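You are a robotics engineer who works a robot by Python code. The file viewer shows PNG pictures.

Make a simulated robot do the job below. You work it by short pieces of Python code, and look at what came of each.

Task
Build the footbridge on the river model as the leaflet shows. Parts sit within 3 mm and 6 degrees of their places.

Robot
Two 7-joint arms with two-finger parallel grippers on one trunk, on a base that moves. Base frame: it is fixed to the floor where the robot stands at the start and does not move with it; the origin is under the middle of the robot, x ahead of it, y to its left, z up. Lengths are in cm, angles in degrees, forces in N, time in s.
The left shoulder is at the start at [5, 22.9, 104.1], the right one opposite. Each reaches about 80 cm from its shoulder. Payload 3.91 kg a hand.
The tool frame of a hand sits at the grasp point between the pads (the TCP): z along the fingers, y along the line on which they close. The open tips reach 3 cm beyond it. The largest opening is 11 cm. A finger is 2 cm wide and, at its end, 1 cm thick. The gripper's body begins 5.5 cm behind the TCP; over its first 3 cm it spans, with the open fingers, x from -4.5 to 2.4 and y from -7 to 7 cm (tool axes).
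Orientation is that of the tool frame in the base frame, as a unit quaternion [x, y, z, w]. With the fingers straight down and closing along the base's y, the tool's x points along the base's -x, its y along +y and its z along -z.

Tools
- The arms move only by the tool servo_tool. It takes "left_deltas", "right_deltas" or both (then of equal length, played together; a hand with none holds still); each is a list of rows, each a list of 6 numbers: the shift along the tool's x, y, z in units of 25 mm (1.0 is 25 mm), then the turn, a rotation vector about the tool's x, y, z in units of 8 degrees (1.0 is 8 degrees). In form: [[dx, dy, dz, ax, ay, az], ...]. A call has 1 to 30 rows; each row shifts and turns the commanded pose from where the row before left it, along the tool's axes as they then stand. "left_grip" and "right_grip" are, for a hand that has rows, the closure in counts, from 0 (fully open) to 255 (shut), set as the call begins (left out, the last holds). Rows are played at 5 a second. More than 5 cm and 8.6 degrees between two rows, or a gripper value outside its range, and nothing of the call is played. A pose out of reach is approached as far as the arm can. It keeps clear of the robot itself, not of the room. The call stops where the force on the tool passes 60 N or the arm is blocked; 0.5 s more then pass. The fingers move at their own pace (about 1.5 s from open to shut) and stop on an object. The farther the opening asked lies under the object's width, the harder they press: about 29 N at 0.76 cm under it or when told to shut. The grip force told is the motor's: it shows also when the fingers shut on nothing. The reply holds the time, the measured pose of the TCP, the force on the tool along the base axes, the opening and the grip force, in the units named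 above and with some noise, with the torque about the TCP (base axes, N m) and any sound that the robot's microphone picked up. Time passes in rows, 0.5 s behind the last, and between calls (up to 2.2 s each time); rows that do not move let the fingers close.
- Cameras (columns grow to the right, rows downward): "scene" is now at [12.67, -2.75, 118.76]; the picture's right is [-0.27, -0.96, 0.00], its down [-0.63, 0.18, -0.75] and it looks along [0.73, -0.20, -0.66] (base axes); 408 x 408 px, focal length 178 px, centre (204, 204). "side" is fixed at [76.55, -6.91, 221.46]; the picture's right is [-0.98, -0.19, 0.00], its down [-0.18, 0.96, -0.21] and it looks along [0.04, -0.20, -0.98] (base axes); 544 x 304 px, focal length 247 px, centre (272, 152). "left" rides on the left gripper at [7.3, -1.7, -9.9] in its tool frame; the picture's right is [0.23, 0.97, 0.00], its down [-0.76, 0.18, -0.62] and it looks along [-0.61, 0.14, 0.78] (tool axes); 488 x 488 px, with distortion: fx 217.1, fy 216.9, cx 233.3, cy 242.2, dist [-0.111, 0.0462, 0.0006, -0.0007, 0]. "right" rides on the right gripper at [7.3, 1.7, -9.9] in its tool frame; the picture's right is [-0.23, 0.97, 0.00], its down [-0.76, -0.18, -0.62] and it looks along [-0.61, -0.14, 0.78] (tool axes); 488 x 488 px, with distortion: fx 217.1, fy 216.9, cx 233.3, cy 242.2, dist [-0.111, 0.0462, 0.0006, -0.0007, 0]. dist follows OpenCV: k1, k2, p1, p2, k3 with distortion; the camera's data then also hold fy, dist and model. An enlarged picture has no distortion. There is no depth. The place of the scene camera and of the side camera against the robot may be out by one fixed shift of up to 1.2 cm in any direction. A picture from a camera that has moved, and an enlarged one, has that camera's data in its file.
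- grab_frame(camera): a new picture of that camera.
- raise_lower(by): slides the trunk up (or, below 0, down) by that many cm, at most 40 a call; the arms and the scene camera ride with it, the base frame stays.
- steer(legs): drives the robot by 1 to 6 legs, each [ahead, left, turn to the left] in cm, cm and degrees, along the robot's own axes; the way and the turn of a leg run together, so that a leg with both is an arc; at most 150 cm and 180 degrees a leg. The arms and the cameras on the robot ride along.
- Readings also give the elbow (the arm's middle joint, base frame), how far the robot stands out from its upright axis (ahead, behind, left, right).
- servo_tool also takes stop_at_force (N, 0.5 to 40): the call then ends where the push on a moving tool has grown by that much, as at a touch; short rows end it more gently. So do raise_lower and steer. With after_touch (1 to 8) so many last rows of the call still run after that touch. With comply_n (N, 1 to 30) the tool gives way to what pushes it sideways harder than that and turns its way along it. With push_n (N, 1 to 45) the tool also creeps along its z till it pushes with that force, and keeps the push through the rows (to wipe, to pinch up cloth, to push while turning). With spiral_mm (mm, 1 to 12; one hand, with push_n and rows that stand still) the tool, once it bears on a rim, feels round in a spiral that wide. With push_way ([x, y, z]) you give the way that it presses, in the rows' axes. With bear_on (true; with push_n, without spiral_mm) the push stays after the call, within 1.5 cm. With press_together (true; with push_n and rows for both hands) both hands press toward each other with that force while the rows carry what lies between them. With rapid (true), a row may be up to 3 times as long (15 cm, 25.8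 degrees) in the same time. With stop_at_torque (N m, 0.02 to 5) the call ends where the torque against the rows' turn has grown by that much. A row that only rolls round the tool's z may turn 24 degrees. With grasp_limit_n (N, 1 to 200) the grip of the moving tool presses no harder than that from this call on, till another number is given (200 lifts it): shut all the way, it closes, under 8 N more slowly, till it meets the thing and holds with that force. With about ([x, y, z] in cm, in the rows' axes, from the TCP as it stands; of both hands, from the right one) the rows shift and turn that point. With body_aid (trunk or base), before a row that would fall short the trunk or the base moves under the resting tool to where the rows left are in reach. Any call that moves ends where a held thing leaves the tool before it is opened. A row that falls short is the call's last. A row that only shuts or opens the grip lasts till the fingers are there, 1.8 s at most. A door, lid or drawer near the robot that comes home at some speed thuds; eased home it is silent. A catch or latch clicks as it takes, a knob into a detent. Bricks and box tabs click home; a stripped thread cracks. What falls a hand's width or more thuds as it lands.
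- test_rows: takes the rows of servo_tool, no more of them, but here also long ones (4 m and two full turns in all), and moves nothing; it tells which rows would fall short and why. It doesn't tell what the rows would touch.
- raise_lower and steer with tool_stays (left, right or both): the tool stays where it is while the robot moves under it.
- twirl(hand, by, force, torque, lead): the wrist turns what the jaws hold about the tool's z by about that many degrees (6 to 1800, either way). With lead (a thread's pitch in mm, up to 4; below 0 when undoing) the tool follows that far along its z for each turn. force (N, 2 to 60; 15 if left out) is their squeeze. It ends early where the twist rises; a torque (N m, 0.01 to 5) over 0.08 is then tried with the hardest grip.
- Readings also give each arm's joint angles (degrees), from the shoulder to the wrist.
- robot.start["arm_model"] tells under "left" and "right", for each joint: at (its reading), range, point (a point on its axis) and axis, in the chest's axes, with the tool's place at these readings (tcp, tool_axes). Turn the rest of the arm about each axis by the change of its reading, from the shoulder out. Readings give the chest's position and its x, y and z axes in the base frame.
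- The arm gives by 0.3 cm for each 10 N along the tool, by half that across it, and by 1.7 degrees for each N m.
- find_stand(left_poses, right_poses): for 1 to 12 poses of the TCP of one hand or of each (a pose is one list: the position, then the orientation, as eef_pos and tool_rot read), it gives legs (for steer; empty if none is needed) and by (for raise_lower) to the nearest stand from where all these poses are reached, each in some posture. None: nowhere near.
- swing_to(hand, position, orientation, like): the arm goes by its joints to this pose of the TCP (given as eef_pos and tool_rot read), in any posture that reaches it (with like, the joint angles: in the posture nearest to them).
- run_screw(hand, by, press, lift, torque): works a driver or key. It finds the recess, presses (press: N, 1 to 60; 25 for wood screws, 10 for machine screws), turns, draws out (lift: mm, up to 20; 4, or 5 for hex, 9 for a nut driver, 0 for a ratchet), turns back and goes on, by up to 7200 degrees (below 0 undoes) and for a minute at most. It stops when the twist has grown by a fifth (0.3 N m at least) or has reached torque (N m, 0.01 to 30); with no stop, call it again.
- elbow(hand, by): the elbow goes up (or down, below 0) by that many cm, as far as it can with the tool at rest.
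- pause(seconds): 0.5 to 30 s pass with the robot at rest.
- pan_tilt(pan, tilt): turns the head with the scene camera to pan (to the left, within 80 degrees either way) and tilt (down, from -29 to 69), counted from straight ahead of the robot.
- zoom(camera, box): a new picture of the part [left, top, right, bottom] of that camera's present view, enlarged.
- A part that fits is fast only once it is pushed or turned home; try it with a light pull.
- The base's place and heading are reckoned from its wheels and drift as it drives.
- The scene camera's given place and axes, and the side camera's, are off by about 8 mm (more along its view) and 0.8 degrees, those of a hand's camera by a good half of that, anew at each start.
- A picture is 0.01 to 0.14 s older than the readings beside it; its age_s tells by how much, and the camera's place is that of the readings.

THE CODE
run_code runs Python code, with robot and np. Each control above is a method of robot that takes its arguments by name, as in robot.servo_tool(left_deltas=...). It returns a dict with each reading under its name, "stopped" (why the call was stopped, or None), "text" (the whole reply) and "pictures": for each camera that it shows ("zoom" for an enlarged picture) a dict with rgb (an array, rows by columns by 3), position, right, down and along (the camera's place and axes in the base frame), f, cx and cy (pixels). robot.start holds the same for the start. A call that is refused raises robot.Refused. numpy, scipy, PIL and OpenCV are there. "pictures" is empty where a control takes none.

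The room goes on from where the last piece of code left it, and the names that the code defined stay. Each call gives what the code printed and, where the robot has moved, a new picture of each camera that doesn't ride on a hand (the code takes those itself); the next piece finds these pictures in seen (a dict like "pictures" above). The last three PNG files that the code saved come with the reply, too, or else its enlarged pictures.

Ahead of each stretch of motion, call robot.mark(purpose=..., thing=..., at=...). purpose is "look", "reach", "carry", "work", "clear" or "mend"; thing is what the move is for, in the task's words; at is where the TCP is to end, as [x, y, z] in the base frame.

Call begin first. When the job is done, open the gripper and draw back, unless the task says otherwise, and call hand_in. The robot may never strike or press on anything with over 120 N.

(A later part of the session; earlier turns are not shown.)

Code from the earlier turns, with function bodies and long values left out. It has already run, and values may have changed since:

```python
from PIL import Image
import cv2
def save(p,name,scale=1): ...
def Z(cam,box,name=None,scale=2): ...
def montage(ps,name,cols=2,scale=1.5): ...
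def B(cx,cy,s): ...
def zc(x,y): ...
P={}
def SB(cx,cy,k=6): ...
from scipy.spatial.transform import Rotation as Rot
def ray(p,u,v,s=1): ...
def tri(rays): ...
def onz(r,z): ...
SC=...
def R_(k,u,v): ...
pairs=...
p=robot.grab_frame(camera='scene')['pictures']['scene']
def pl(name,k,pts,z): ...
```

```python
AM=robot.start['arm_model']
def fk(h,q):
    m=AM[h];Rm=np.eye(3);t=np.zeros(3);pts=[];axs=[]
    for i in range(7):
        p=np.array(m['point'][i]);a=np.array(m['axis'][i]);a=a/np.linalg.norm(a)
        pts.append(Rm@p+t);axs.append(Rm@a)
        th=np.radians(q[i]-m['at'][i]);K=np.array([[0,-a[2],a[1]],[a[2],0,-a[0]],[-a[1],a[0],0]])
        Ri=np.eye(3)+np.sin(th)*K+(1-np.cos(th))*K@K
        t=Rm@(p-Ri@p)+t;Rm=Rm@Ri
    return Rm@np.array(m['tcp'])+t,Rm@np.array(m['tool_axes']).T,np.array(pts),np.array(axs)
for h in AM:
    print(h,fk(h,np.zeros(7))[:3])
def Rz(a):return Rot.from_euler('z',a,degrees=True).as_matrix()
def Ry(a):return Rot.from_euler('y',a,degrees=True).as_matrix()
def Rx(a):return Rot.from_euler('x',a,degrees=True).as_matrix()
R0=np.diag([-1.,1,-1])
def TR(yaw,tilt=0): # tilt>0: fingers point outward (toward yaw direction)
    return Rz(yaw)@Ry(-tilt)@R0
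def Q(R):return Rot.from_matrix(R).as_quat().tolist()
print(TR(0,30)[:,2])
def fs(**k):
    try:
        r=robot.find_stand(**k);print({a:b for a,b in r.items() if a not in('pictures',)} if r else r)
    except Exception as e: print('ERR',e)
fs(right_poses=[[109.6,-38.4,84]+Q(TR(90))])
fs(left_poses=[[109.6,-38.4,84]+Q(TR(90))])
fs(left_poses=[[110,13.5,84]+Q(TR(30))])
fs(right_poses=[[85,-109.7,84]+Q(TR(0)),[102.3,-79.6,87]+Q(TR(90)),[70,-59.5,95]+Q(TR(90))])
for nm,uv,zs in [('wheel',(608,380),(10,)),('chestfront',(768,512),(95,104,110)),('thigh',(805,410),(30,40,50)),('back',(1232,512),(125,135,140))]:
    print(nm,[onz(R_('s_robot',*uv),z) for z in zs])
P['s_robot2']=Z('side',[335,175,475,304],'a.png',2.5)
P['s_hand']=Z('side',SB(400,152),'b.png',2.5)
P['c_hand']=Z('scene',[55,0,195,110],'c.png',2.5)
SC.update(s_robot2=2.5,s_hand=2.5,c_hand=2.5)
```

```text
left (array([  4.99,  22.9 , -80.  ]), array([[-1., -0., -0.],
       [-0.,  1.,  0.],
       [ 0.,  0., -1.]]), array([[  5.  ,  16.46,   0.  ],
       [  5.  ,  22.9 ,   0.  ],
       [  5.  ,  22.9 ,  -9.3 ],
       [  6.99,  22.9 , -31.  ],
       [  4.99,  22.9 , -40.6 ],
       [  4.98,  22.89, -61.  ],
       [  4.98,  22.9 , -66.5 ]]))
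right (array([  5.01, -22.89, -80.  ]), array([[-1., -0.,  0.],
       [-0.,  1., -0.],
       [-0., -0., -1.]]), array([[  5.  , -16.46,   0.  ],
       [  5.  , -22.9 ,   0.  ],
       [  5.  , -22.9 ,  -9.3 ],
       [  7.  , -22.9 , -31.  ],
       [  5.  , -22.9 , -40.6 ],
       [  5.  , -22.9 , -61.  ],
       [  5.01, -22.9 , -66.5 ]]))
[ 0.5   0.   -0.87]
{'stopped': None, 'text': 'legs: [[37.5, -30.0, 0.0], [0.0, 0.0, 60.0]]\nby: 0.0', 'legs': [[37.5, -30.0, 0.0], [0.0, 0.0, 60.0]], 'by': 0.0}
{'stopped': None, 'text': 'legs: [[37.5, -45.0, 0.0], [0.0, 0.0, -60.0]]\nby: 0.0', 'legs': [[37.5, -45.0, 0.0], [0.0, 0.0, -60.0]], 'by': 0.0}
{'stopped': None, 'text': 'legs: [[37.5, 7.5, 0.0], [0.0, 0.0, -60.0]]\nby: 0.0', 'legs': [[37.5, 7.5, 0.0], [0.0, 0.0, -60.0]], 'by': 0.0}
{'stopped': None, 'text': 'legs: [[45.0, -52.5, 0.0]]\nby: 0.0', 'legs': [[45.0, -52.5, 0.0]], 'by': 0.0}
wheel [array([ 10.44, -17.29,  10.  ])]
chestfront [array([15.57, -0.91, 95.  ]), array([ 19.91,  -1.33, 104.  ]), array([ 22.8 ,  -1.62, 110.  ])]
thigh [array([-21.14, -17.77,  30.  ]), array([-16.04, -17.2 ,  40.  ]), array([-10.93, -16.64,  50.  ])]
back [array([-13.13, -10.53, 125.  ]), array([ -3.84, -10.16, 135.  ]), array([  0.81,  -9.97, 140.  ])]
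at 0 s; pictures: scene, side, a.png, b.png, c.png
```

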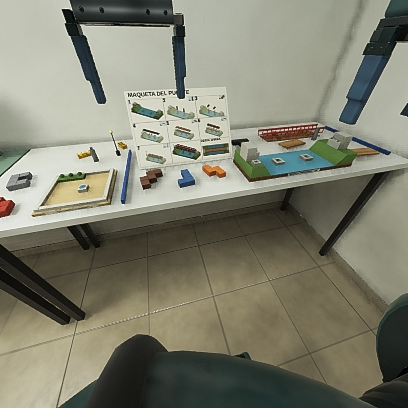

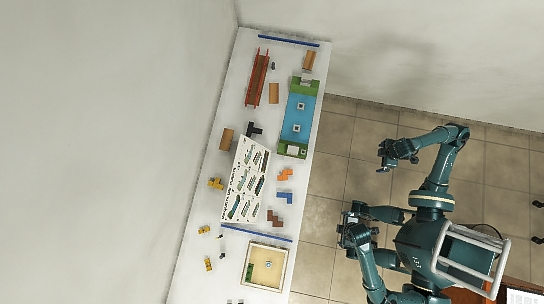

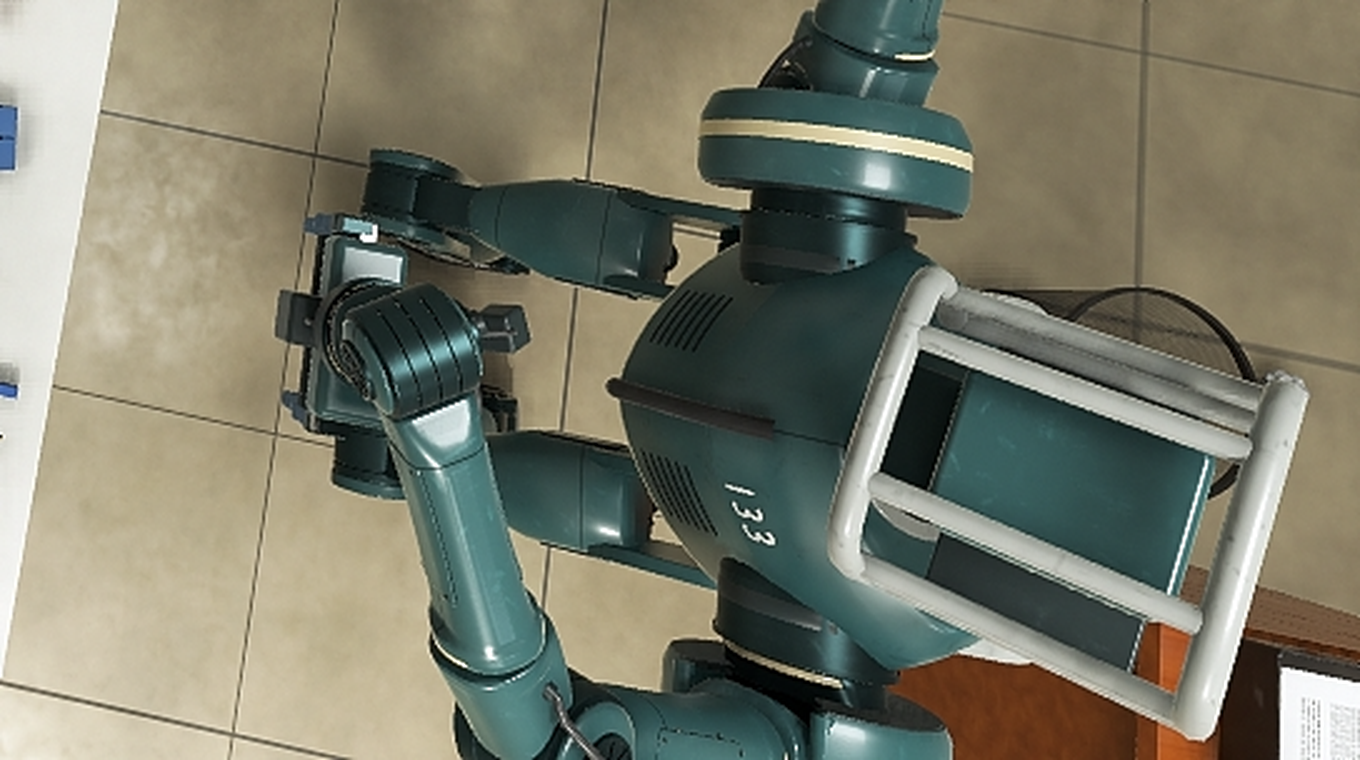

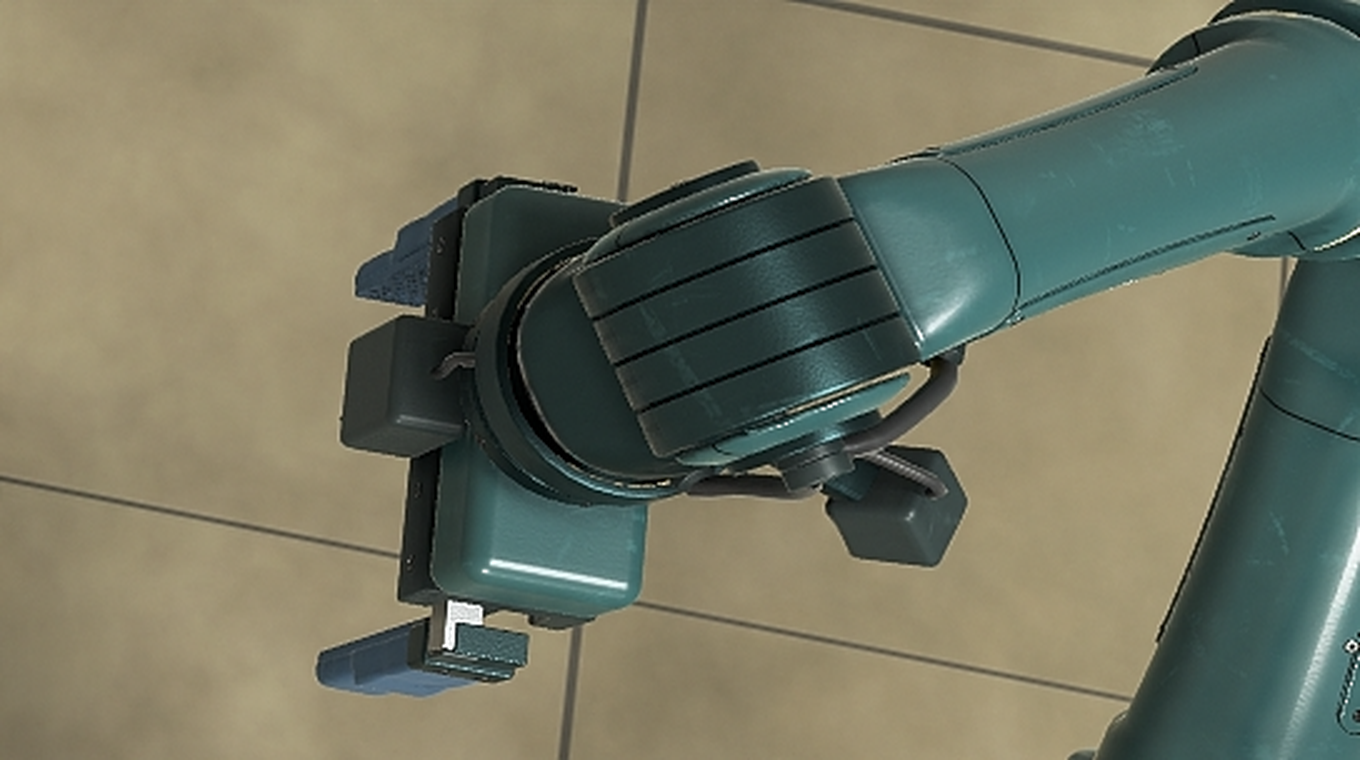

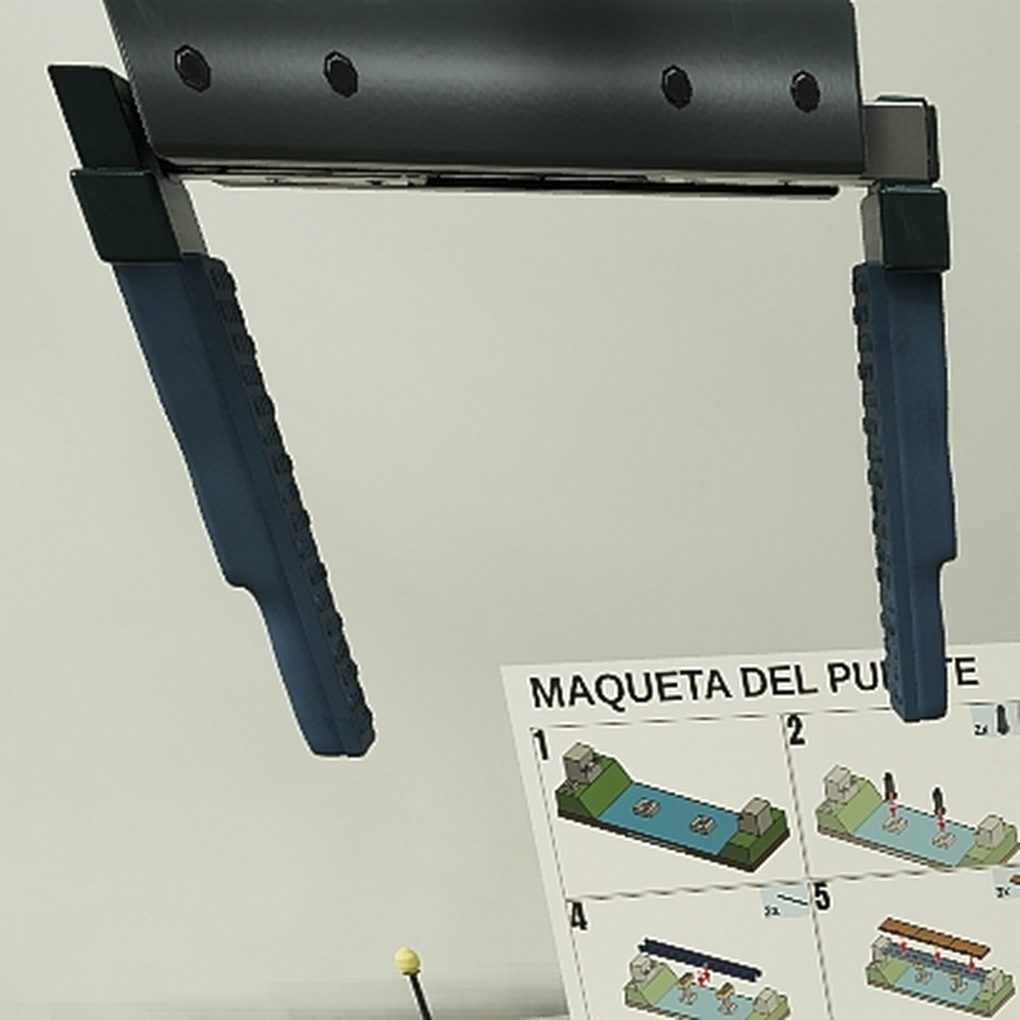

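```python
import time
np.set_printoptions(precision=4)
t0=time.time()
for i in range(5):
    r=robot.grab_frame(camera='right');p=r['pictures']['right']
    print(p['position'],p['along'],p['right'],{k:v for k,v in r.items() if k not in('pictures','text')})
print(r['text'],time.time()-t0)
print(robot.start['right_tool_rot'],robot.start['chest axes'])
print([a for a in dir(robot) if not a.startswith('_')])
for x in (104,108,112,116):
    fs(right_poses=[[x,-70,84]+Q(TR(0))],left_poses=[[x,-24,84]+Q(TR(0))])
r=robot.test_rows(right_deltas=[[0,0,1,0,0,0]]);print(r)
```

```text
[ 25.26 -33.41 123.61] [ 0.6063 -0.1428 -0.7823] [ 0.2279  0.9737 -0.0011] {'stopped': None, 'taken': ''}
[ 25.26 -33.41 123.61] [ 0.6063 -0.1428 -0.7823] [ 0.2279  0.9737 -0.0011] {'stopped': None, 'taken': ''}
[ 25.26 -33.41 123.61] [ 0.6063 -0.1428 -0.7823] [ 0.2279  0.9737 -0.0011] {'stopped': None, 'taken': ''}
[ 25.26 -33.41 123.61] [ 0.6063 -0.1428 -0.7823] [ 0.2279  0.9737 -0.0011] {'stopped': None, 'taken': ''}
[ 25.26 -33.41 123.61] [ 0.6063 -0.1428 -0.7823] [ 0.2279  0.9737 -0.0011] {'stopped': None, 'taken': ''}
taken 2.9231784343719482
[0.0, 1.0, 0.0, 0.0] [[1.0, 0.0, 0.0], [0.0, 1.0, 0.0], [0.0, 0.0, 1.0]]
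['Refused', 'start']
{'stopped': None, 'text': 'legs: [[45.0, -45.0, 0.0]]\nby: 0.0', 'legs': [[45.0, -45.0, 0.0]], 'by': 0.0}
{'stopped': None, 'text': 'legs: [[45.0, -45.0, 0.0]]\nby: 0.0', 'legs': [[45.0, -45.0, 0.0]], 'by': 0.0}
{'stopped': None, 'text': 'legs: None\nby: None', 'legs': None, 'by': None}
{'stopped': None, 'text': 'legs: None\nby: None', 'legs': None, 'by': None}
{'stopped': None, 'text': 'every row is in reach', 'every row is in reach': '', 'pictures': {}}
at 0 s; pictures: scene, side
```

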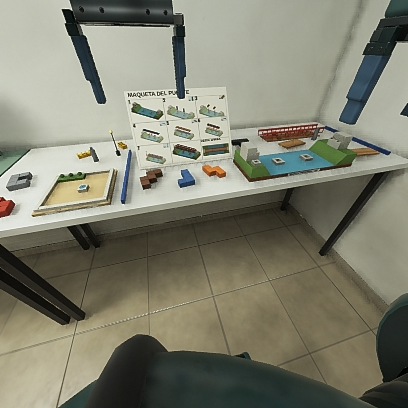

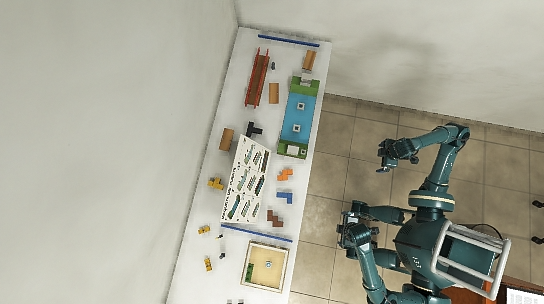

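```python
P['fl1']=Z('left',B(125,215,100));P['fl2']=Z('left',B(338,255,100))
P['fr1']=Z('right',B(122,258,100));P['fr2']=Z('right',B(355,220,100))
montage([P['fl1'],P['fl2']],'a.png',2,1.5);montage([P['fr1'],P['fr2']],'b.png',2,1.5)
for k in ['fl1','fl2','fr1','fr2']: SC[k]=1.5;print({a:b for a,b in P[k].items() if a!='rgb'})
P['l0_model']=Z('left',B(50,200,100));P['r0_model']=Z('right',B(210,280,130))
montage([P['l0_model'],P['r0_model']],'c.png',2,1.5)
```

```text
{'position': array([ 38.9 ,  -3.72, 125.2 ]), 'right': array([-0.2272,  0.9739, -0.0009]), 'down': array([0.7615, 0.1782, 0.6233]), 'along': array([ 0.6071,  0.1409, -0.7821]), 'f': 973.8, 'cx': 751.8, 'cy': 374.1, 'age_s': 0.047}
{'position': array([ 38.9 ,  -3.72, 125.2 ]), 'right': array([-0.2272,  0.9739, -0.0009]), 'down': array([0.7615, 0.1782, 0.6233]), 'along': array([ 0.6071,  0.1409, -0.7821]), 'f': 976.2, 'cx': -248.1, 'cy': 183.0, 'age_s': 0.047}
{'position': array([ 25.26, -33.41, 123.61]), 'right': array([ 0.2279,  0.9737, -0.0011]), 'down': array([ 0.7618, -0.1776,  0.6229]), 'along': array([ 0.6063, -0.1428, -0.7823]), 'f': 974.6, 'cx': 765.3, 'cy': 168.8, 'age_s': 0.041}
{'position': array([ 25.26, -33.41, 123.61]), 'right': array([ 0.2279,  0.9737, -0.0011]), 'down': array([ 0.7618, -0.1776,  0.6229]), 'along': array([ 0.6063, -0.1428, -0.7823]), 'f': 958.8, 'cx': -321.3, 'cy': 349.4, 'age_s': 0.041}
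at 0 s; pictures: a.png, b.png, c.png
```

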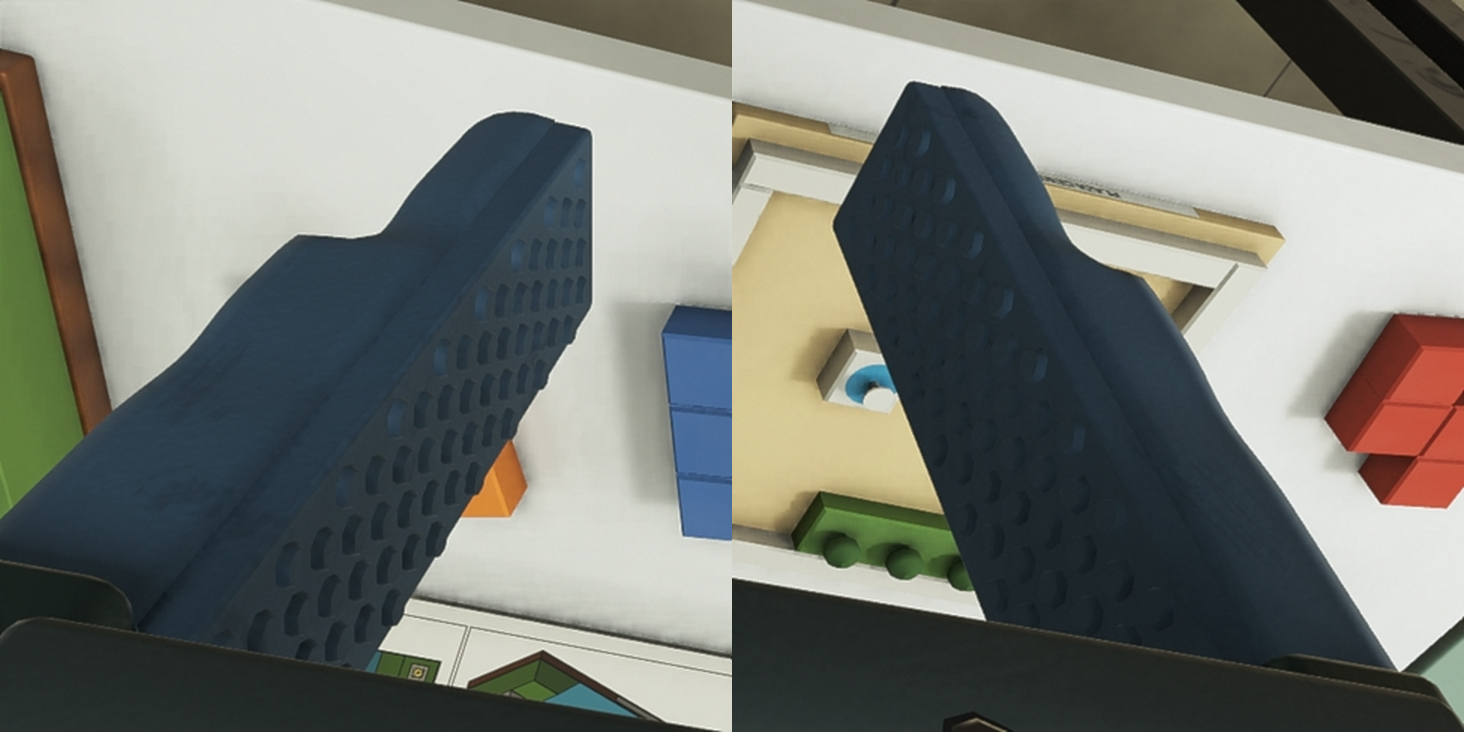

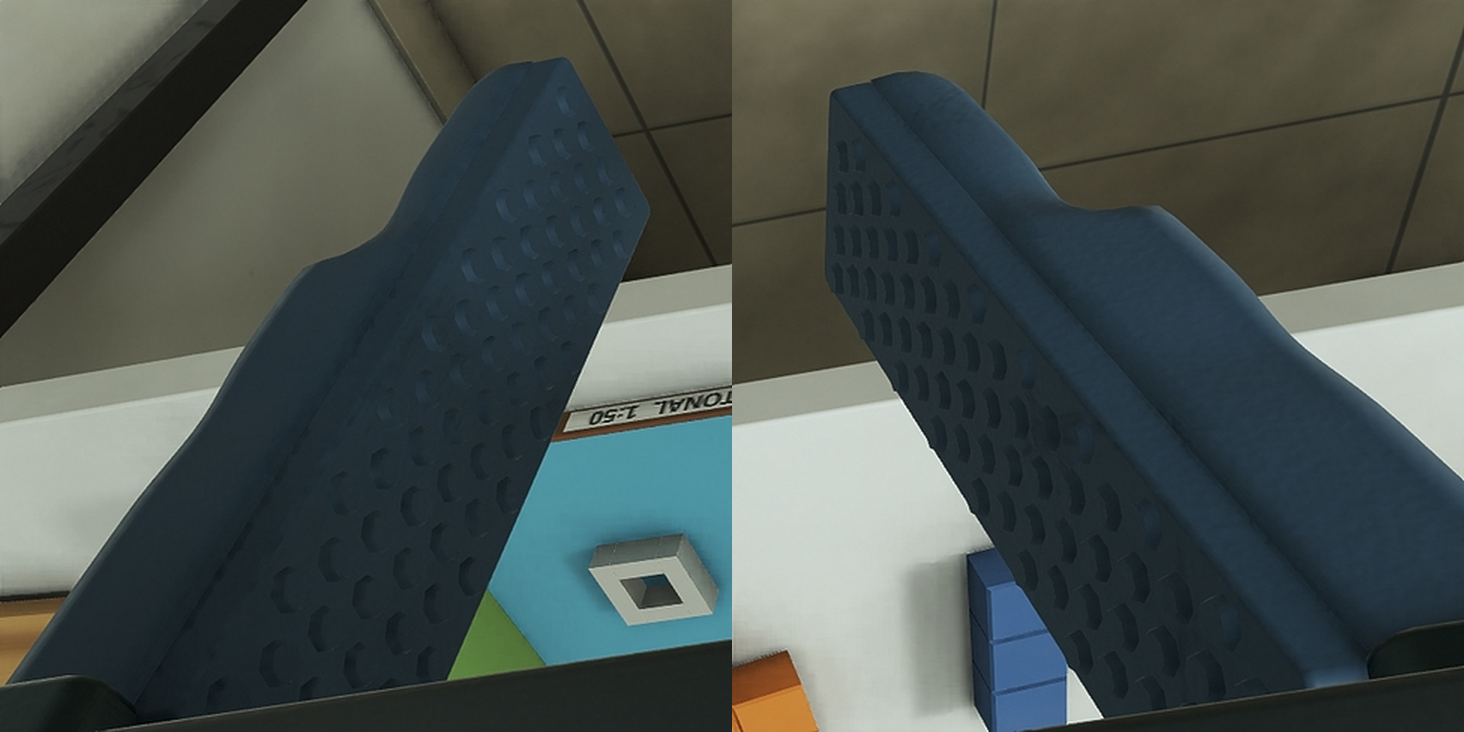

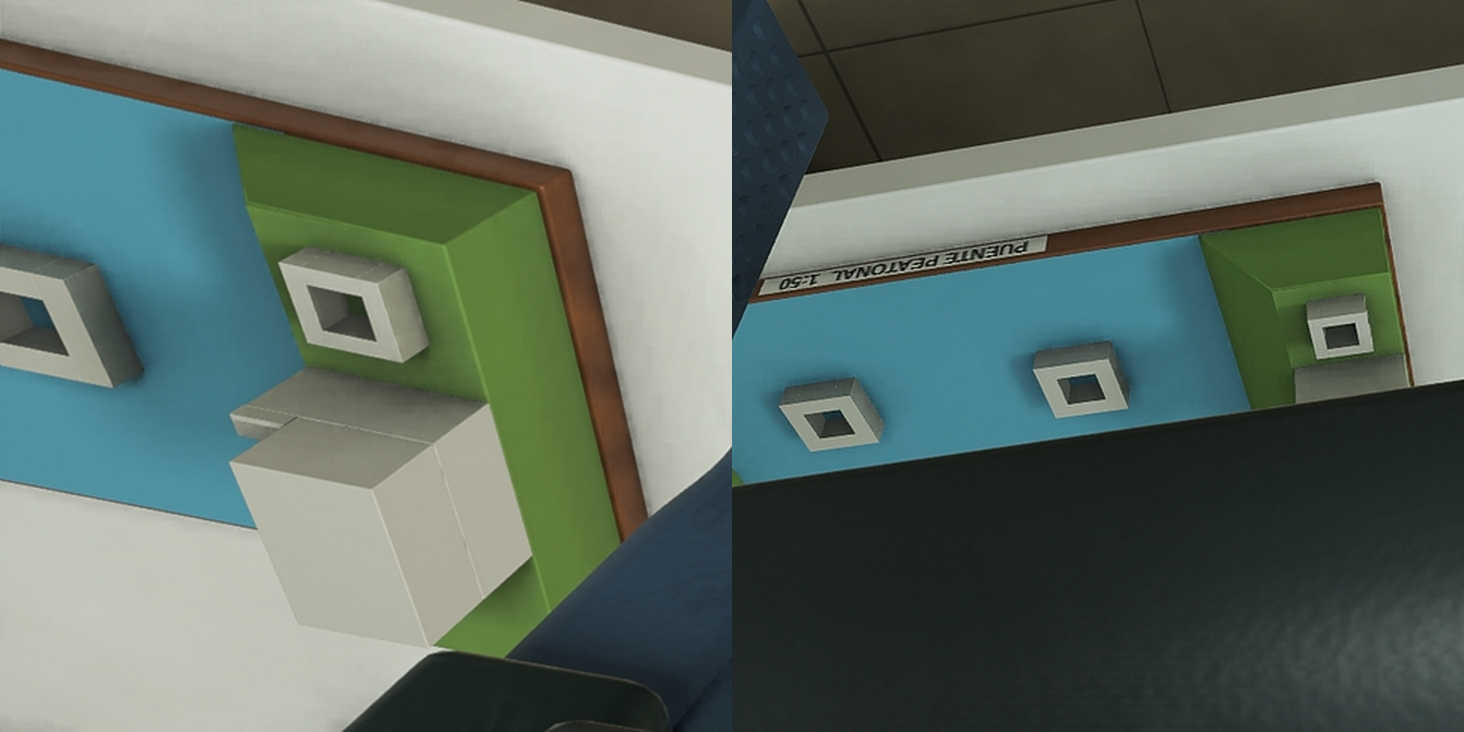

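```python
def camR(p):
    M=np.array([p['right'],p['down'],p['along']],float).T
    u,s,vt=np.linalg.svd(M);return u@vt
for h,k1,k2,pp in [('left','fl1','fl2',[((592,130),(909-732,81)),((592,303),(833-732,225))]),('right','fr1','fr2',[((567,57),(831-732,92)),((651,210),(826-732,283))])]:
    q=robot.start[h+'_joint angles'];t,R,_,_=fk(h,q);t=t+np.array([0,0,104.08])
    print(h,'mount R',(R.T@camR(P[k1])).T,'pos',R.T@(P[k1]['position']-t))
    c=np.array([7.3,-1.7 if h=='left' else 1.7,-9.9])
    for a,b in pp:
        d1=R.T@R_(k1,*a)[1];d2=R.T@R_(k2,*b)[1]
        s,res,_,_=np.linalg.lstsq(np.array([-d1,d2]).T,np.array([0,11.1,0]),rcond=None)
        print(c+d1*s[0],c+d2*s[1])
SC.update(l0_model=1.5,r0_model=1.5)
print(tri([R_('s2',910,624),R_('c_modelL',404,580),R_('l0_model',380,283)]))
print(tri([R_('r0_model',1368-732,309),R_('l0_model',380,283)]))
```

```text
left mount R [[ 0.2285  0.9735  0.0014]
 [-0.7612  0.1796 -0.6232]
 [-0.6069  0.1414  0.7821]] pos [ 7.2929 -1.6988 -9.802 ]
[ 0.8877 -5.3963  3.3841] [0.8491 5.7035 3.3654]
[-0.9879 -5.3863  3.3871] [-1.0601  5.713   3.3418]
right mount R [[-0.2273  0.9738  0.0006]
 [-0.7615 -0.1773 -0.6235]
 [-0.6071 -0.1422  0.7818]] pos [  7.4687   1.7887 -10.0826]
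[ 1.3748 -5.5236  2.4683] [1.3162 5.576  2.44  ]
[-0.5486 -5.5403  2.4786] [-0.6303  5.5588  2.4263]
(array([ 63.7538, -36.3305,  86.8054]), [0.88, 0.58, 1.23])
(array([ 64.6268, -36.1289,  85.5998]), [0.43, 0.43])
at 0 s; pictures: none, as the robot has not moved
```

```python
lib=r'''
from scipy.ndimage import map_coordinates, gaussian_filter1d
PAR={};PRI={}
def setp(k,v,s=None):
    PAR[k]=np.atleast_1d(np.array(v,float)).copy()
    if s is not None: PRI[k]=(PAR[k].copy(),np.ones(len(PAR[k]))*np.array(s,float))
def rv(v):
    return cv2.Rodrigues(np.radians(np.array(v,float)))[0]
def rz(a):
    c,s=np.cos(np.radians(a)),np.sin(np.radians(a));return np.array([[c,-s,0],[s,c,0],[0,0,1.]])
def T_(R,t):
    M=np.eye(4);M[:3,:3]=R;M[:3,3]=t;return M
def pose6(v): return T_(rz(v[5])@rv([v[3],v[4],0]),v[:3])
def unpose6(T):
    R=T[:3,:3];y=np.degrees(np.arctan2(R[1,0]-R[0,1],R[0,0]+R[1,1]));w=Rot.from_matrix(rz(-y)@R).as_rotvec(degrees=True)
    return np.array([*T[:3,3],w[0],w[1],y])
def corr(v): return T_(rv(v[3:6]),v[:3])
inv=np.linalg.inv
def ortho(M):
    u,s,vt=np.linalg.svd(np.array(M,float));return u@vt
MOUNT={'left':T_(ortho(np.array([[0.2279,0.9737,0.001],[-0.7614,0.1785,-0.6233],[-0.607,0.1418,0.782]]).T),[7.3,-1.7,-9.9]),
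       'right':T_(ortho(np.array([[-0.2279,0.9737,-0.0004],[-0.7614,-0.1785,-0.6233],[-0.607,-0.1418,0.782]]).T),[7.3,1.7,-9.9])}
def mount(h):
    c=PAR['m_'+h];M=MOUNT[h];return T_(rv(c[3:])@M[:3,:3],M[:3,3]+c[:3])
FLIP=T_(np.diag([-1.,1,-1]),[0,0,0])
REST={}   # rest id -> dict(stand, left/right: T chest->tool, gaps, head)
def toolT(rid,h):
    r=REST[rid];T=pose6(PAR[r['stand']])@r[h]
    k='e_%s_%s'%(rid,h)
    return T@corr(PAR[k]) if k in PAR else T
def camT(v):
    c=v['cam']
    if c in('left','right'): return toolT(v['rest'],c)@mount(c)
    if c=='side': return v['T0']@corr(PAR['m_side'])
    hd=REST[v['rest']]['head']
    return HEAD[hd]@corr(PAR[hd])
HEAD={}
def camdeps(v):
    c=v['cam']
    if c in('left','right'): return [REST[v['rest']]['stand'],'m_'+c,'e_%s_%s'%(v['rest'],c)]
    return ['m_side'] if c=='side' else [REST[v['rest']]['head']]
def proj(v,Xc): return np.stack([v['f']*Xc[...,0]/Xc[...,2]+v['cx'],v['f']*Xc[...,1]/Xc[...,2]+v['cy']],-1)
def ap(T,X): return np.asarray(X)@T[:3,:3].T+T[:3,3]
def hexa(x0,x1,y0,y1,z0,z1,e='TV',top=None,solid=True):
    a0,a1,b0,b1=top if top is not None else (x0,x1,y0,y1)
    return dict(V=np.array([[x0,y0,z0],[x1,y0,z0],[x1,y1,z0],[x0,y1,z0],[a0,b0,z1],[a1,b0,z1],[a1,b1,z1],[a0,b1,z1]],float),e=e,solid=solid)
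def cbox(cx,cy,w,l,z0,z1,e='TV',ch=(0,0),solid=True):
    return hexa(cx-w/2,cx+w/2,cy-l/2,cy+l/2,z0,z1,e,(cx-w/2+ch[0],cx+w/2-ch[0],cy-l/2+ch[1],cy+l/2-ch[1]),solid)
def cyl(cx,cy,r,z0,z1,e='TV',solid=True): return dict(C=(cx,cy,r,z0,z1),e=e,solid=solid)
EI={'B':[(0,1),(1,2),(2,3),(3,0)],'T':[(4,5),(5,6),(6,7),(7,4)],'V':[(0,4),(1,5),(2,6),(3,7)],'X':[(4,5),(6,7)],'Y':[(5,6),(7,4)],'x':[(0,1),(2,3)],'y':[(1,2),(3,0)]}
FI=[(0,1,2),(4,5,6),(0,1,5),(1,2,6),(2,3,7),(3,0,4)]
_a=np.linspace(0,2*np.pi,25);_circ=np.stack([np.cos(_a),np.sin(_a)],1)/np.cos(np.pi/24)
def edges(prims,o):
    E=[]
    for p in prims:
        if 'V' in p:
            for c in p['e']: E.append(p['V'][np.array(EI[c])])
        else:
            cx,cy,r,z0,z1=p['C']
            for c in p['e']:
                if c=='V':
                    d=np.hypot(o[0]-cx,o[1]-cy);a=np.arctan2(o[1]-cy,o[0]-cx);b=np.arccos(min(0.99,r/d))
                    E.append(np.array([[[cx+r*np.cos(a+s*b),cy+r*np.sin(a+s*b),z] for z in(z0,z1)] for s in(-1,1)]))
                else:
                    X=np.c_[_circ*r+[cx,cy],np.full(25,z1 if c=='T' else z0)];E.append(np.stack([X[:-1],X[1:]],1))
    return np.concatenate(E) if E else np.zeros((0,2,3))
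def planes(p):
    if 'V' in p:
        V=p['V'];c=V.mean(0);N=[];D=[]
        for f in FI:
            n=np.cross(V[f[1]]-V[f[0]],V[f[2]]-V[f[0]]);n/=np.linalg.norm(n)+1e-12
            if n@(V[f[0]]-c)<0:n=-n
            N.append(n);D.append(n@V[f[0]])
        return np.array(N),np.array(D)
    cx,cy,r,z0,z1=p['C'];n=np.c_[np.cos(_a[:-1]),np.sin(_a[:-1]),np.zeros(24)]
    return np.r_[n,[[0,0,1],[0,0,-1]]],np.r_[n@[cx,cy,0]+r,z1,-z0]
def occl(prims,o,X,grow):
    hid=np.zeros(len(X),bool)
    for p in prims:
        if not p['solid']:continue
        N,D=planes(p);num=(D+grow)-N@o;den=(X-o)@N.T
        with np.errstate(divide='ignore',invalid='ignore'):t=num/den
        lo=np.maximum(np.where(den<0,t,-np.inf).max(1),0);hi=np.minimum(np.where(den>0,t,np.inf).min(1),1)
        hid|=lo<hi
    return hid
def handprims(gap):
    g=gap/2;L=[]
    for s in(-1,1):
        for (z0,z1,th) in[(0.9,3.0,1.0),(-5.6,0.9,1.4)]:
            ys=sorted([s*g,s*(g+th)]);L.append(hexa(-1,1,ys[0],ys[1],z0,z1,''))
    L+=[hexa(-2.4,2.4,-5.4,5.4,-12,-5.5,''),cyl(0,0,4.6,-24,-11,''),hexa(-6,0,-1.8,1.8,-11,-7.5,'')]
    return L
SHAPE={};OBJ={}   # OBJ name -> dict(shape, held=None|hand); pose in PAR[name]
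def dims(sh): return dict(zip(SHAPE[sh]['names'],PAR['d_'+sh]))
def defshape(sh,fn,s=0.3,**d):
    SHAPE[sh]=dict(fn=fn,names=list(d));setp('d_'+sh,[v[0] if isinstance(v,tuple) else v for v in d.values()],[v[1] if isinstance(v,tuple) else s for v in d.values()])
def prims(ob): sh=OBJ[ob]['shape'];return SHAPE[sh]['fn'](**dims(sh))
def objT(ob,rid=None):
    o=OBJ[ob]
    if o.get('held'): return toolT(rid,o['held'])@FLIP@pose6(PAR[ob])
    if o.get('on'): return objT(o['on'])@pose6(PAR[ob])
    return T_(np.eye(3),[0,0,PAR['zt'][0]])@pose6(PAR[ob])
def objdeps(ob,rid):
    o=OBJ[ob];d=[ob,'d_'+o['shape']]
    if o.get('held'): return d+[REST[rid]['stand'],'e_%s_%s'%(rid,o['held'])]
    return d+['zt']+([o['on']] if o.get('on') else [])
def defobj(n,sh,v,s=(1.5,1.5,0.002,0.002,0.002,4),**k):
    OBJ[n]=dict(shape=sh,**k);setp(n,v,s)
VIEW={};MEAS={}
def addview(name,p,cam,rest,objs,others=()):
    VIEW[name]=dict(cam=cam,rest=rest,rgb=np.asarray(p['rgb']),f=p['f'],cx=p['cx'],cy=p['cy'],T0=T_(camR(p),p['position']),objs=list(objs),others=list(others))
def samples(vn,ob,step=5):
    v=VIEW[vn];C=camT(v);O=objT(ob,v['rest']);T=inv(C)@O;o=inv(T)[:3,3];pr=prims(ob);E=edges(pr,o)
    if not len(E): return None
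    Ec=ap(T,E);H,W=v['rgb'].shape[:2];I=[];TT=[]
    for i,e in enumerate(Ec):
        if e[:,2].max()<3:continue
        if e[:,2].min()>3:
            L=np.linalg.norm(np.diff(proj(v,e),axis=0))
            if L<1.0:continue
            n=max(1,min(400,int(L/step)))
        else:n=400
        t=(np.arange(n)+.5)/n;I+= [i]*n;TT+=list(t)
    if not I:return None
    I=np.array(I);TT=np.array(TT);X=E[I,0]+(E[I,1]-E[I,0])*TT[:,None];Xc=ap(T,X);u=proj(v,Xc)
    ok=(Xc[:,2]>3)&(u[:,0]>4)&(u[:,0]<W-4)&(u[:,1]>4)&(u[:,1]<H-4)
    I,TT,X,Xc,u=I[ok],TT[ok],X[ok],Xc[ok],u[ok]
    if not len(I):return None
    hid=occl(pr,o,X,-0.015);Xw=ap(O,X)
    for o2 in v['objs']+v['others']:
        if o2!=ob:
            Ti=inv(objT(o2,v['rest']));hid|=occl(prims(o2),ap(Ti,C[:3,3]),ap(Ti,Xw),0.06)
    for h in('left','right'):
        Ti=inv(toolT(v['rest'],h));hp=handprims(REST[v['rest']]['gap'][h])
        if v['cam']!=h: hp=hp+[hexa(2,10,-4,4,-14,-7.5,'')]
        hid|=occl(hp,ap(Ti,C[:3,3]),ap(Ti,Xw),0.12 if v['cam']==h else 0.3)
        if v['cam']!=h:
            S=pose6(PAR[REST[v['rest']]['stand']]);J=ap(S,REST[v['rest']]['J'][h])
            d=Xw-C[:3,3];dl=np.linalg.norm(d,axis=1);d=d/dl[:,None]
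            for a,b in[(1,3),(3,5)]:
                for s in np.linspace(0,1,8):
                    c=J[a]+(J[b]-J[a])*s-C[:3,3];t=np.clip(d@c,0,dl);hid|=np.linalg.norm(d*t[:,None]-c,axis=1)<6
    ok=~hid;I,TT,X,Xc,u=I[ok],TT[ok],X[ok],Xc[ok],u[ok]
    if not len(I):return None
    d=proj(v,Xc+(Ec[I,1]-Ec[I,0])*1e-4)-u;d/=np.linalg.norm(d,axis=1)[:,None]
    return I,TT,u,d
def measure(vn,rng=5,thr=3.0,objs=None):
    v=VIEW[vn];img=np.sqrt(v['rgb'].astype(np.float32)*255)
    for ob in objs or v['objs']:
        MEAS.pop((vn,ob),None);s=samples(vn,ob)
        if s is None:continue
        I,TT,u,d=s;n=np.c_[-d[:,1],d[:,0]];ks=np.arange(-rng-2,rng+2.01,0.25)
        pts=u[:,None,None,:]+n[:,None,None,:]*ks[None,:,None,None]+d[:,None,None,:]*np.arange(-2,2.1)[None,None,:,None]-0.5
        pr=np.stack([map_coordinates(img[...,c],[pts[...,1],pts[...,0]],order=1,mode='nearest').mean(2) for c in range(3)],-1)
        g=np.linalg.norm(gaussian_filter1d(pr,3,axis=1,order=1),axis=2)*4/1.732
        pk=np.zeros_like(g,bool);pk[:,1:-1]=(g[:,1:-1]>=g[:,:-2])&(g[:,1:-1]>g[:,2:])
        sc=np.sqrt(g)*pk*(g>thr)*(np.abs(ks)<=rng)*np.exp(-0.5*(ks/rng*1.1)**2);j=np.clip(sc.argmax(1),1,len(ks)-2);r=np.arange(len(j));ok=sc[r,j]>0
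        a,b,c=g[r,j-1],g[r,j],g[r,j+1];k=ks[j]+0.25*0.5*(a-c)/np.minimum(a-2*b+c,-1e-6)
        if ok.sum()>=3: MEAS[(vn,ob)]=dict(I=I[ok],t=TT[ok],m=(u+n*k[:,None])[ok],n=n[ok],w=np.minimum(1,b[ok]/8))
def resid(key):
    vn,ob=key;v=VIEW[vn];m=MEAS[key];T=inv(camT(v))@objT(ob,v['rest'])
    if 'X' in m: return (proj(v,ap(T,m['X']))-m['m']).ravel()
    E=edges(prims(ob),inv(T)[:3,3]);X=E[m['I'],0]+(E[m['I'],1]-E[m['I'],0])*m['t'][:,None]
    return ((proj(v,ap(T,X))-m['m'])*m['n']).sum(1)
SD={}
def solve(free,views=None,it=5,c=1.0,sig=1.5):
    free=[k for k in dict.fromkeys(free) if k in PAR];off={};n=0
    for k in free:off[k]=n;n+=len(PAR[k])
    keys=[]
    for key in MEAS:
        if views is not None and key[0] not in views:continue
        v=VIEW[key[0]];d=[k for k in dict.fromkeys(camdeps(v)+objdeps(key[1],v['rest'])) if k in off]
        if d:keys.append((key,d))
    for _ in range(it):
        A=np.zeros((n,n));b=np.zeros(n);al=[]
        for key,d in keys:
            r=resid(key);al.append(r);w=MEAS[key]['w']/(1+(r/c)**2)/sig**2;J=[];ix=[]
            for k in d:
                for i in range(len(PAR[k])):
                    if PRI[k][1][i]<0.003:continue
                    PAR[k][i]+=1e-4;J.append((resid(key)-r)/1e-4);PAR[k][i]-=1e-4;ix.append(off[k]+i)
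            if not ix:continue
            J=np.array(J);A[np.ix_(ix,ix)]+=(J*w)@J.T;b[ix]+=(J*w)@r
        for k in free:
            m,s=PRI[k];i=np.arange(len(m))+off[k];A[i,i]+=1/s**2;b[i]+=(PAR[k]-m)/s**2
        dx=-np.linalg.solve(A,b)
        for k in free:PAR[k]+=dx[off[k]:off[k]+len(PAR[k])]
    sd=np.sqrt(np.diag(inv(A)))
    for k in free:SD[k]=sd[off[k]:off[k]+len(PAR[k])]
    al=np.concatenate(al) if al else np.zeros(1);return len(al),round(float(np.median(np.abs(al))),3)
def fit(free,views,rngs=(12,6,3,2),allviews=False):
    for g in rngs:
        for vn in views:measure(vn,g)
        out=solve(free,None if allviews else views,it=4,c=max(0.6,g/3))
    return out
def overlay(vn,scale=1.5,gam=1.0):
    v=VIEW[vn];im=cv2.resize(((v['rgb']/255.)**gam*255).astype(np.uint8),None,fx=scale,fy=scale,interpolation=cv2.INTER_CUBIC)
    for j,ob in enumerate(v['objs']):
        s=samples(vn,ob,5)
        if s is None:continue
        for u in s[2]: cv2.circle(im,(int(round((u[0]*scale-.5)*16)),int(round((u[1]*scale-.5)*16))),14,[(255,0,255),(0,255,0),(255,128,0),(0,255,255)][j%4],-1,cv2.LINE_AA,4)
    cv2.putText(im,vn,(5,18),0,0.6,(255,255,0),2)
    return im
def show(vs,name='a.png',cols=2,scale=1.5,gam=1.0):
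    ims=[overlay(v,scale,gam) for v in vs];h=max(i.shape[0] for i in ims);w=max(i.shape[1] for i in ims);cols=min(cols,len(ims))
    M=np.zeros((h*((len(ims)+cols-1)//cols),w*cols,3),np.uint8)
    for k,i in enumerate(ims):M[(k//cols)*h:(k//cols)*h+i.shape[0],(k%cols)*w:(k%cols)*w+i.shape[1]]=i
    Image.fromarray(M).save(name)
def addrest(rid,r,stand,head):
    d=dict(stand=stand,head=head,gap={},J={},q={},r={k:v for k,v in r.items() if k!='pictures'})
    for h in('left','right'):
        q=r[h+'_joint angles'];t,R,J,_=fk(h,q);d[h]=T_(ortho(R),t);d['gap'][h]=r[h+'_finger_gap'];d['J'][h]=J;d['q'][h]=np.array(q)
        setp('e_%s_%s'%(rid,h),np.zeros(6),[.05]*3+[.07]*3)
    REST[rid]=d
def rep(*ks):
    for k in ks:
        if k.startswith('d_'): print(k,' '.join('%s=%.3f(%.3f)'%(n,a,s) for n,a,s in zip(SHAPE[k[2:]]['names'],PAR[k],SD.get(k,PAR[k]*0))))
        else: print(k,np.round(PAR[k],3),'sd',np.round(SD.get(k,0),3))
'''
open('lib.py','w').write(lib);exec(lib)
def sh_model(bw,bl,bh,wz,so,si,sz,sv,aw,a0,a1,az,s0,seat,gw,gz,g0,lu,lv,lo,li,lz):
    L=[cbox(0,0,bw,bl,0,bh,'TVB'),cbox(0,0,gw,2*g0,bh,wz,'')]
    for s in(-1,1):
        L+=[cbox(0,s*sv,so,so,wz,sz,'TVB'),cbox(0,s*sv,si,si,wz,sz,'T',solid=False)]
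        L+=[cbox(0,s*(a0+a1)/2,aw,a1-a0,gz,az,'T'),cbox(0,s*(a0+a1)/2,aw,a1-a0,seat+0.6,az,'V',solid=False),cbox(0,s*(s0+a1)/2,aw,a1-s0,gz,seat,'Vy'),cbox(0,s*(s0+a1)/2,aw,a1-s0,seat,seat+.5,'')]
        y=sorted([s*g0,s*a1]);y2=sorted([s*(s0+.1),s*a1])
        L+=[hexa(-gw/2,gw/2,y[0],y[1],wz,gz,'Y',(-gw/2,gw/2,y2[0],y2[1]))]
    L+=[cbox(lu,lv,lo,lo,gz,lz,'TVB'),cbox(lu,lv,li,li,gz,lz,'T',solid=False)]
    return L
defshape('model',sh_model,bw=16.5,bl=48.4,bh=1.2,wz=1.3,so=4.0,si=2.1,sz=2.7,sv=7.0,aw=5.9,a0=20.15,a1=23.85,az=11.05,s0=18.5,seat=8.3,gw=16,gz=5.6,g0=15,lu=-6,lv=21.15,lo=2.6,li=1.5,lz=7.0)
def sh_pier(b,bh,r,h,t,H):
    return [cbox(0,0,b,b,0,bh,'TVB'),cyl(0,0,r,bh,h,'TV'),cbox(0,0,t,t,h,H-.15,'VB'),cbox(0,0,t,t,H-.15,H,'B',ch=(.12,.12))]
defshape('pier',sh_pier,b=2.0,bh=1.4,r=1.0,h=5.4,t=1.0,H=6.6)
def sh_board(w,l,z0,z1,hx,hr):
    return [cbox(0,0,w,l,z0,z1,'TVB'),cyl(hx,0,hr,z0,z1,'T',False),cyl(-hx,0,hr,z0,z1,'T',False)]
defshape('board',sh_board,w=6,l=13.2,z0=0.6,z1=1.55,hx=2.29,hr=0.35)
def sh_gir(w,l,h): return [cbox(0,0,w,l,0,h,'TVB')]
defshape('gir',sh_gir,w=1.0,l=39.8,h=1.8)
def sh_cap(l,w,h0,h,x1,x2,x3,c):
    L=[cbox(0,0,l,w,0,h0,'VB')]
    for s in(-1,1):
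        for a,b,ca,cb in[(x1,x2,0,c),(x3,l/2,c,0)]:
            x=sorted([s*a,s*b]);y=sorted([s*(a+ca),s*(b-cb)])
            L+=[hexa(x[0],x[1],-w/2,w/2,h0,h-.2,'V'),hexa(x[0],x[1],-w/2,w/2,h-.2,h,'T',(y[0],y[1],-w/2,w/2))]
    return L
defshape('cap',sh_cap,l=5.9,w=2.4,h0=1.5,h=2.05,x1=0.65,x2=1.2,x3=2.35,c=(0.12,.05))
def sh_lamp(b,bh,r,h): return [cbox(0,0,b,b,0,bh,'TVB'),cyl(0,0,r,bh,h,'V'),cyl(0,0,0.72,h,h+1.7,'')]
defshape('lamp',sh_lamp,b=1.42,bh=2.1,r=0.25,h=(10.4,.001))
setp('zt',80.3,1.0)
setp('S0',[0,0,104.08,0,0,0],0.002)
setp('m_left',[0.08,-0.16,-0.4,0,0,0],[.1,.07,.15,.5,.5,.5]);setp('m_right',[-0.38,-0.02,0.5,0,0,0],[.1,.07,.15,.5,.5,.5])
setp('m_side',np.zeros(6),[1,1,1.5,.8,.8,.8]);setp('H0',np.zeros(6),[1,1,1.5,.8,.8,.8]);HEAD['H0']=T_(camR(P['c0']),P['c0']['position'])
st=dict(robot.start)
for h in AM: st[h+'_joint angles']=AM[h]['at']
addrest('r0',st,'S0','H0')
defobj('model','model',[70.5,-59.45,0,0,0,-0.8])
defobj('pierL','pier',[97.3,24.1,0,0,0,12]);defobj('pierR','pier',[91.45,-89.35,0,0,0,27])
defobj('cap1','cap',[103.95,30.08,0,0,0,118.2]);defobj('cap2','cap',[110.17,13.49,0,0,0,29.6])
defobj('lamp','lamp',[100.55,14.75,0,0,0,35.5])
defobj('girL','gir',[82,9.76,0,0,0,88.5]);defobj('girR','gir',[85.3,-109.7,0,0,0,89.8])
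defobj('boardM','board',[87.86,-72.32,0,0,0,10.1]);defobj('boardR','board',[70,-98.47,0,0,0,-5.7]);defobj('boardF','board',[109.57,-38.38,0,0,0,-2])
for k,o in dict(s1=['model','boardM'],s2=['model'],s3=['girR','boardR','pierR'],s4=['cap1','cap2','lamp','pierL'],s5=['boardF'],s6=['girL']).items(): addview(k,P[k],'side','r0',o)
for k,o in dict(c_modelL=['model'],c_modelR=['model','pierR','girR'],c_left=['cap1','cap2','lamp','pierL','girL'],c_rail=['model','boardM','pierR'],c_right=['model','boardR','girR']).items(): addview(k,P[k],'scene','r0',o)
addview('l0_model',P['l0_model'],'left','r0',['model']);addview('r0_model',P['r0_model'],'right','r0',['model']);addview('fr1',P['fr1'],'right','r0',['model'])
def click(vn,ob,pts,s):
    MEAS[(vn,ob)]=dict(X=np.array([a for a,b in pts],float),m=np.array([b for a,b in pts],float)/s,w=np.ones(2*len(pts))*4)
click('s2','model',[((-2,9,2.7),(821,288)),((-2,5,2.7),(839,192)),((-8.25,24.2,0),(911,705)),((-2.95,20.15,11.05),(816,518)),((-7.3,22.45,7),(910,624))],2.5)
click('s1','model',[((-2,-5,2.7),(809,645)),((-2.95,-20.15,11.05),(928,204))],2.5)
click('c_modelL','model',[((-2,9,2.7),(728,571)),((-2,5,2.7),(858,553)),((-8.25,24.2,0),(325,859)),((-2.95,20.15,11.05),(440,340)),((-7.3,22.45,7),(404,580))],2.5)
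click('c_modelR','model',[((-2,-5,2.7),(162,660)),((-2.95,-20.15,11.05),(767,331))],2.5)
click('l0_model','model',[((-7.3,22.45,7),(380,283)),((-2.95,20.15,11.05),(230,462)),((-8.25,24.2,0),(572,170)),((2,9,2.7),(113,388))],1.5)
click('r0_model','model',[((-7.3,22.45,7),(1368-732,309)),((-8.25,24.2,0),(1380-732,182)),((2,9,2.7),(1127-732,408)),((2,-9,2.7),(809-732,452))],1.5)
click('s4','pierL',[((0,0,6.6),(467,537))],2.5);click('c_left','pierL',[((0,0,6.6),(375,523))],3)
click('s3','pierR',[((0,0,6.6),(533,494))],2.5);click('c_rail','pierR',[((0,0,6.6),(1070,483))],3)
CAMS=['m_side','H0','m_left','m_right']
old={k:inv(camT(VIEW['s1']))@objT(k) for k in OBJ}
print(solve(CAMS+['zt','model','pierL','pierR'],c=20));rep(*CAMS,'zt','model','pierL','pierR')
for k in OBJ:
    if k not in('model','pierL','pierR'):
        C=camT(VIEW['s1']);v=unpose6(C@old[k]);x=onz((C[:3,3],v[:3]-C[:3,3]),PAR['zt'][0]);setp(k,[x[0],x[1],0,0,0,v[5]],PRI[k][1])
show(['s1','s2','s3','s4','s5','s6'],'a.png',2,1.4);show(['c_modelL','c_modelR','c_left','c_right','l0_model','r0_model'],'b.png',3,1.1)
```

```text
(52, 0.61)
m_side [ 0.374  0.03  -0.767 -0.278 -0.491  0.65 ] sd [0.618 0.639 0.365 0.252 0.252 0.252]
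H0 [-0.52   0.51   0.022  0.328 -0.112  0.306] sd [0.202 0.233 0.227 0.119 0.208 0.166]
m_left [ 0.102 -0.142 -0.436  0.299 -0.798  0.629] sd [0.096 0.068 0.139 0.129 0.173 0.243]
m_right [-0.399 -0.047  0.53  -0.411 -0.386 -0.175] sd [0.096 0.068 0.14  0.134 0.224 0.242]
zt [80.062] sd [0.191]
model [ 70.837 -58.67    0.      0.      0.     -1.09 ] sd [0.225 0.192 0.002 0.002 0.002 0.247]
pierL [98.718 25.149  0.     0.     0.    12.   ] sd [0.298 0.356 0.002 0.002 0.002 4.   ]
pierR [ 91.656 -88.699   0.      0.      0.     27.   ] sd [0.34  0.29  0.002 0.002 0.002 4.   ]
at 0 s; pictures: a.png, b.png
```

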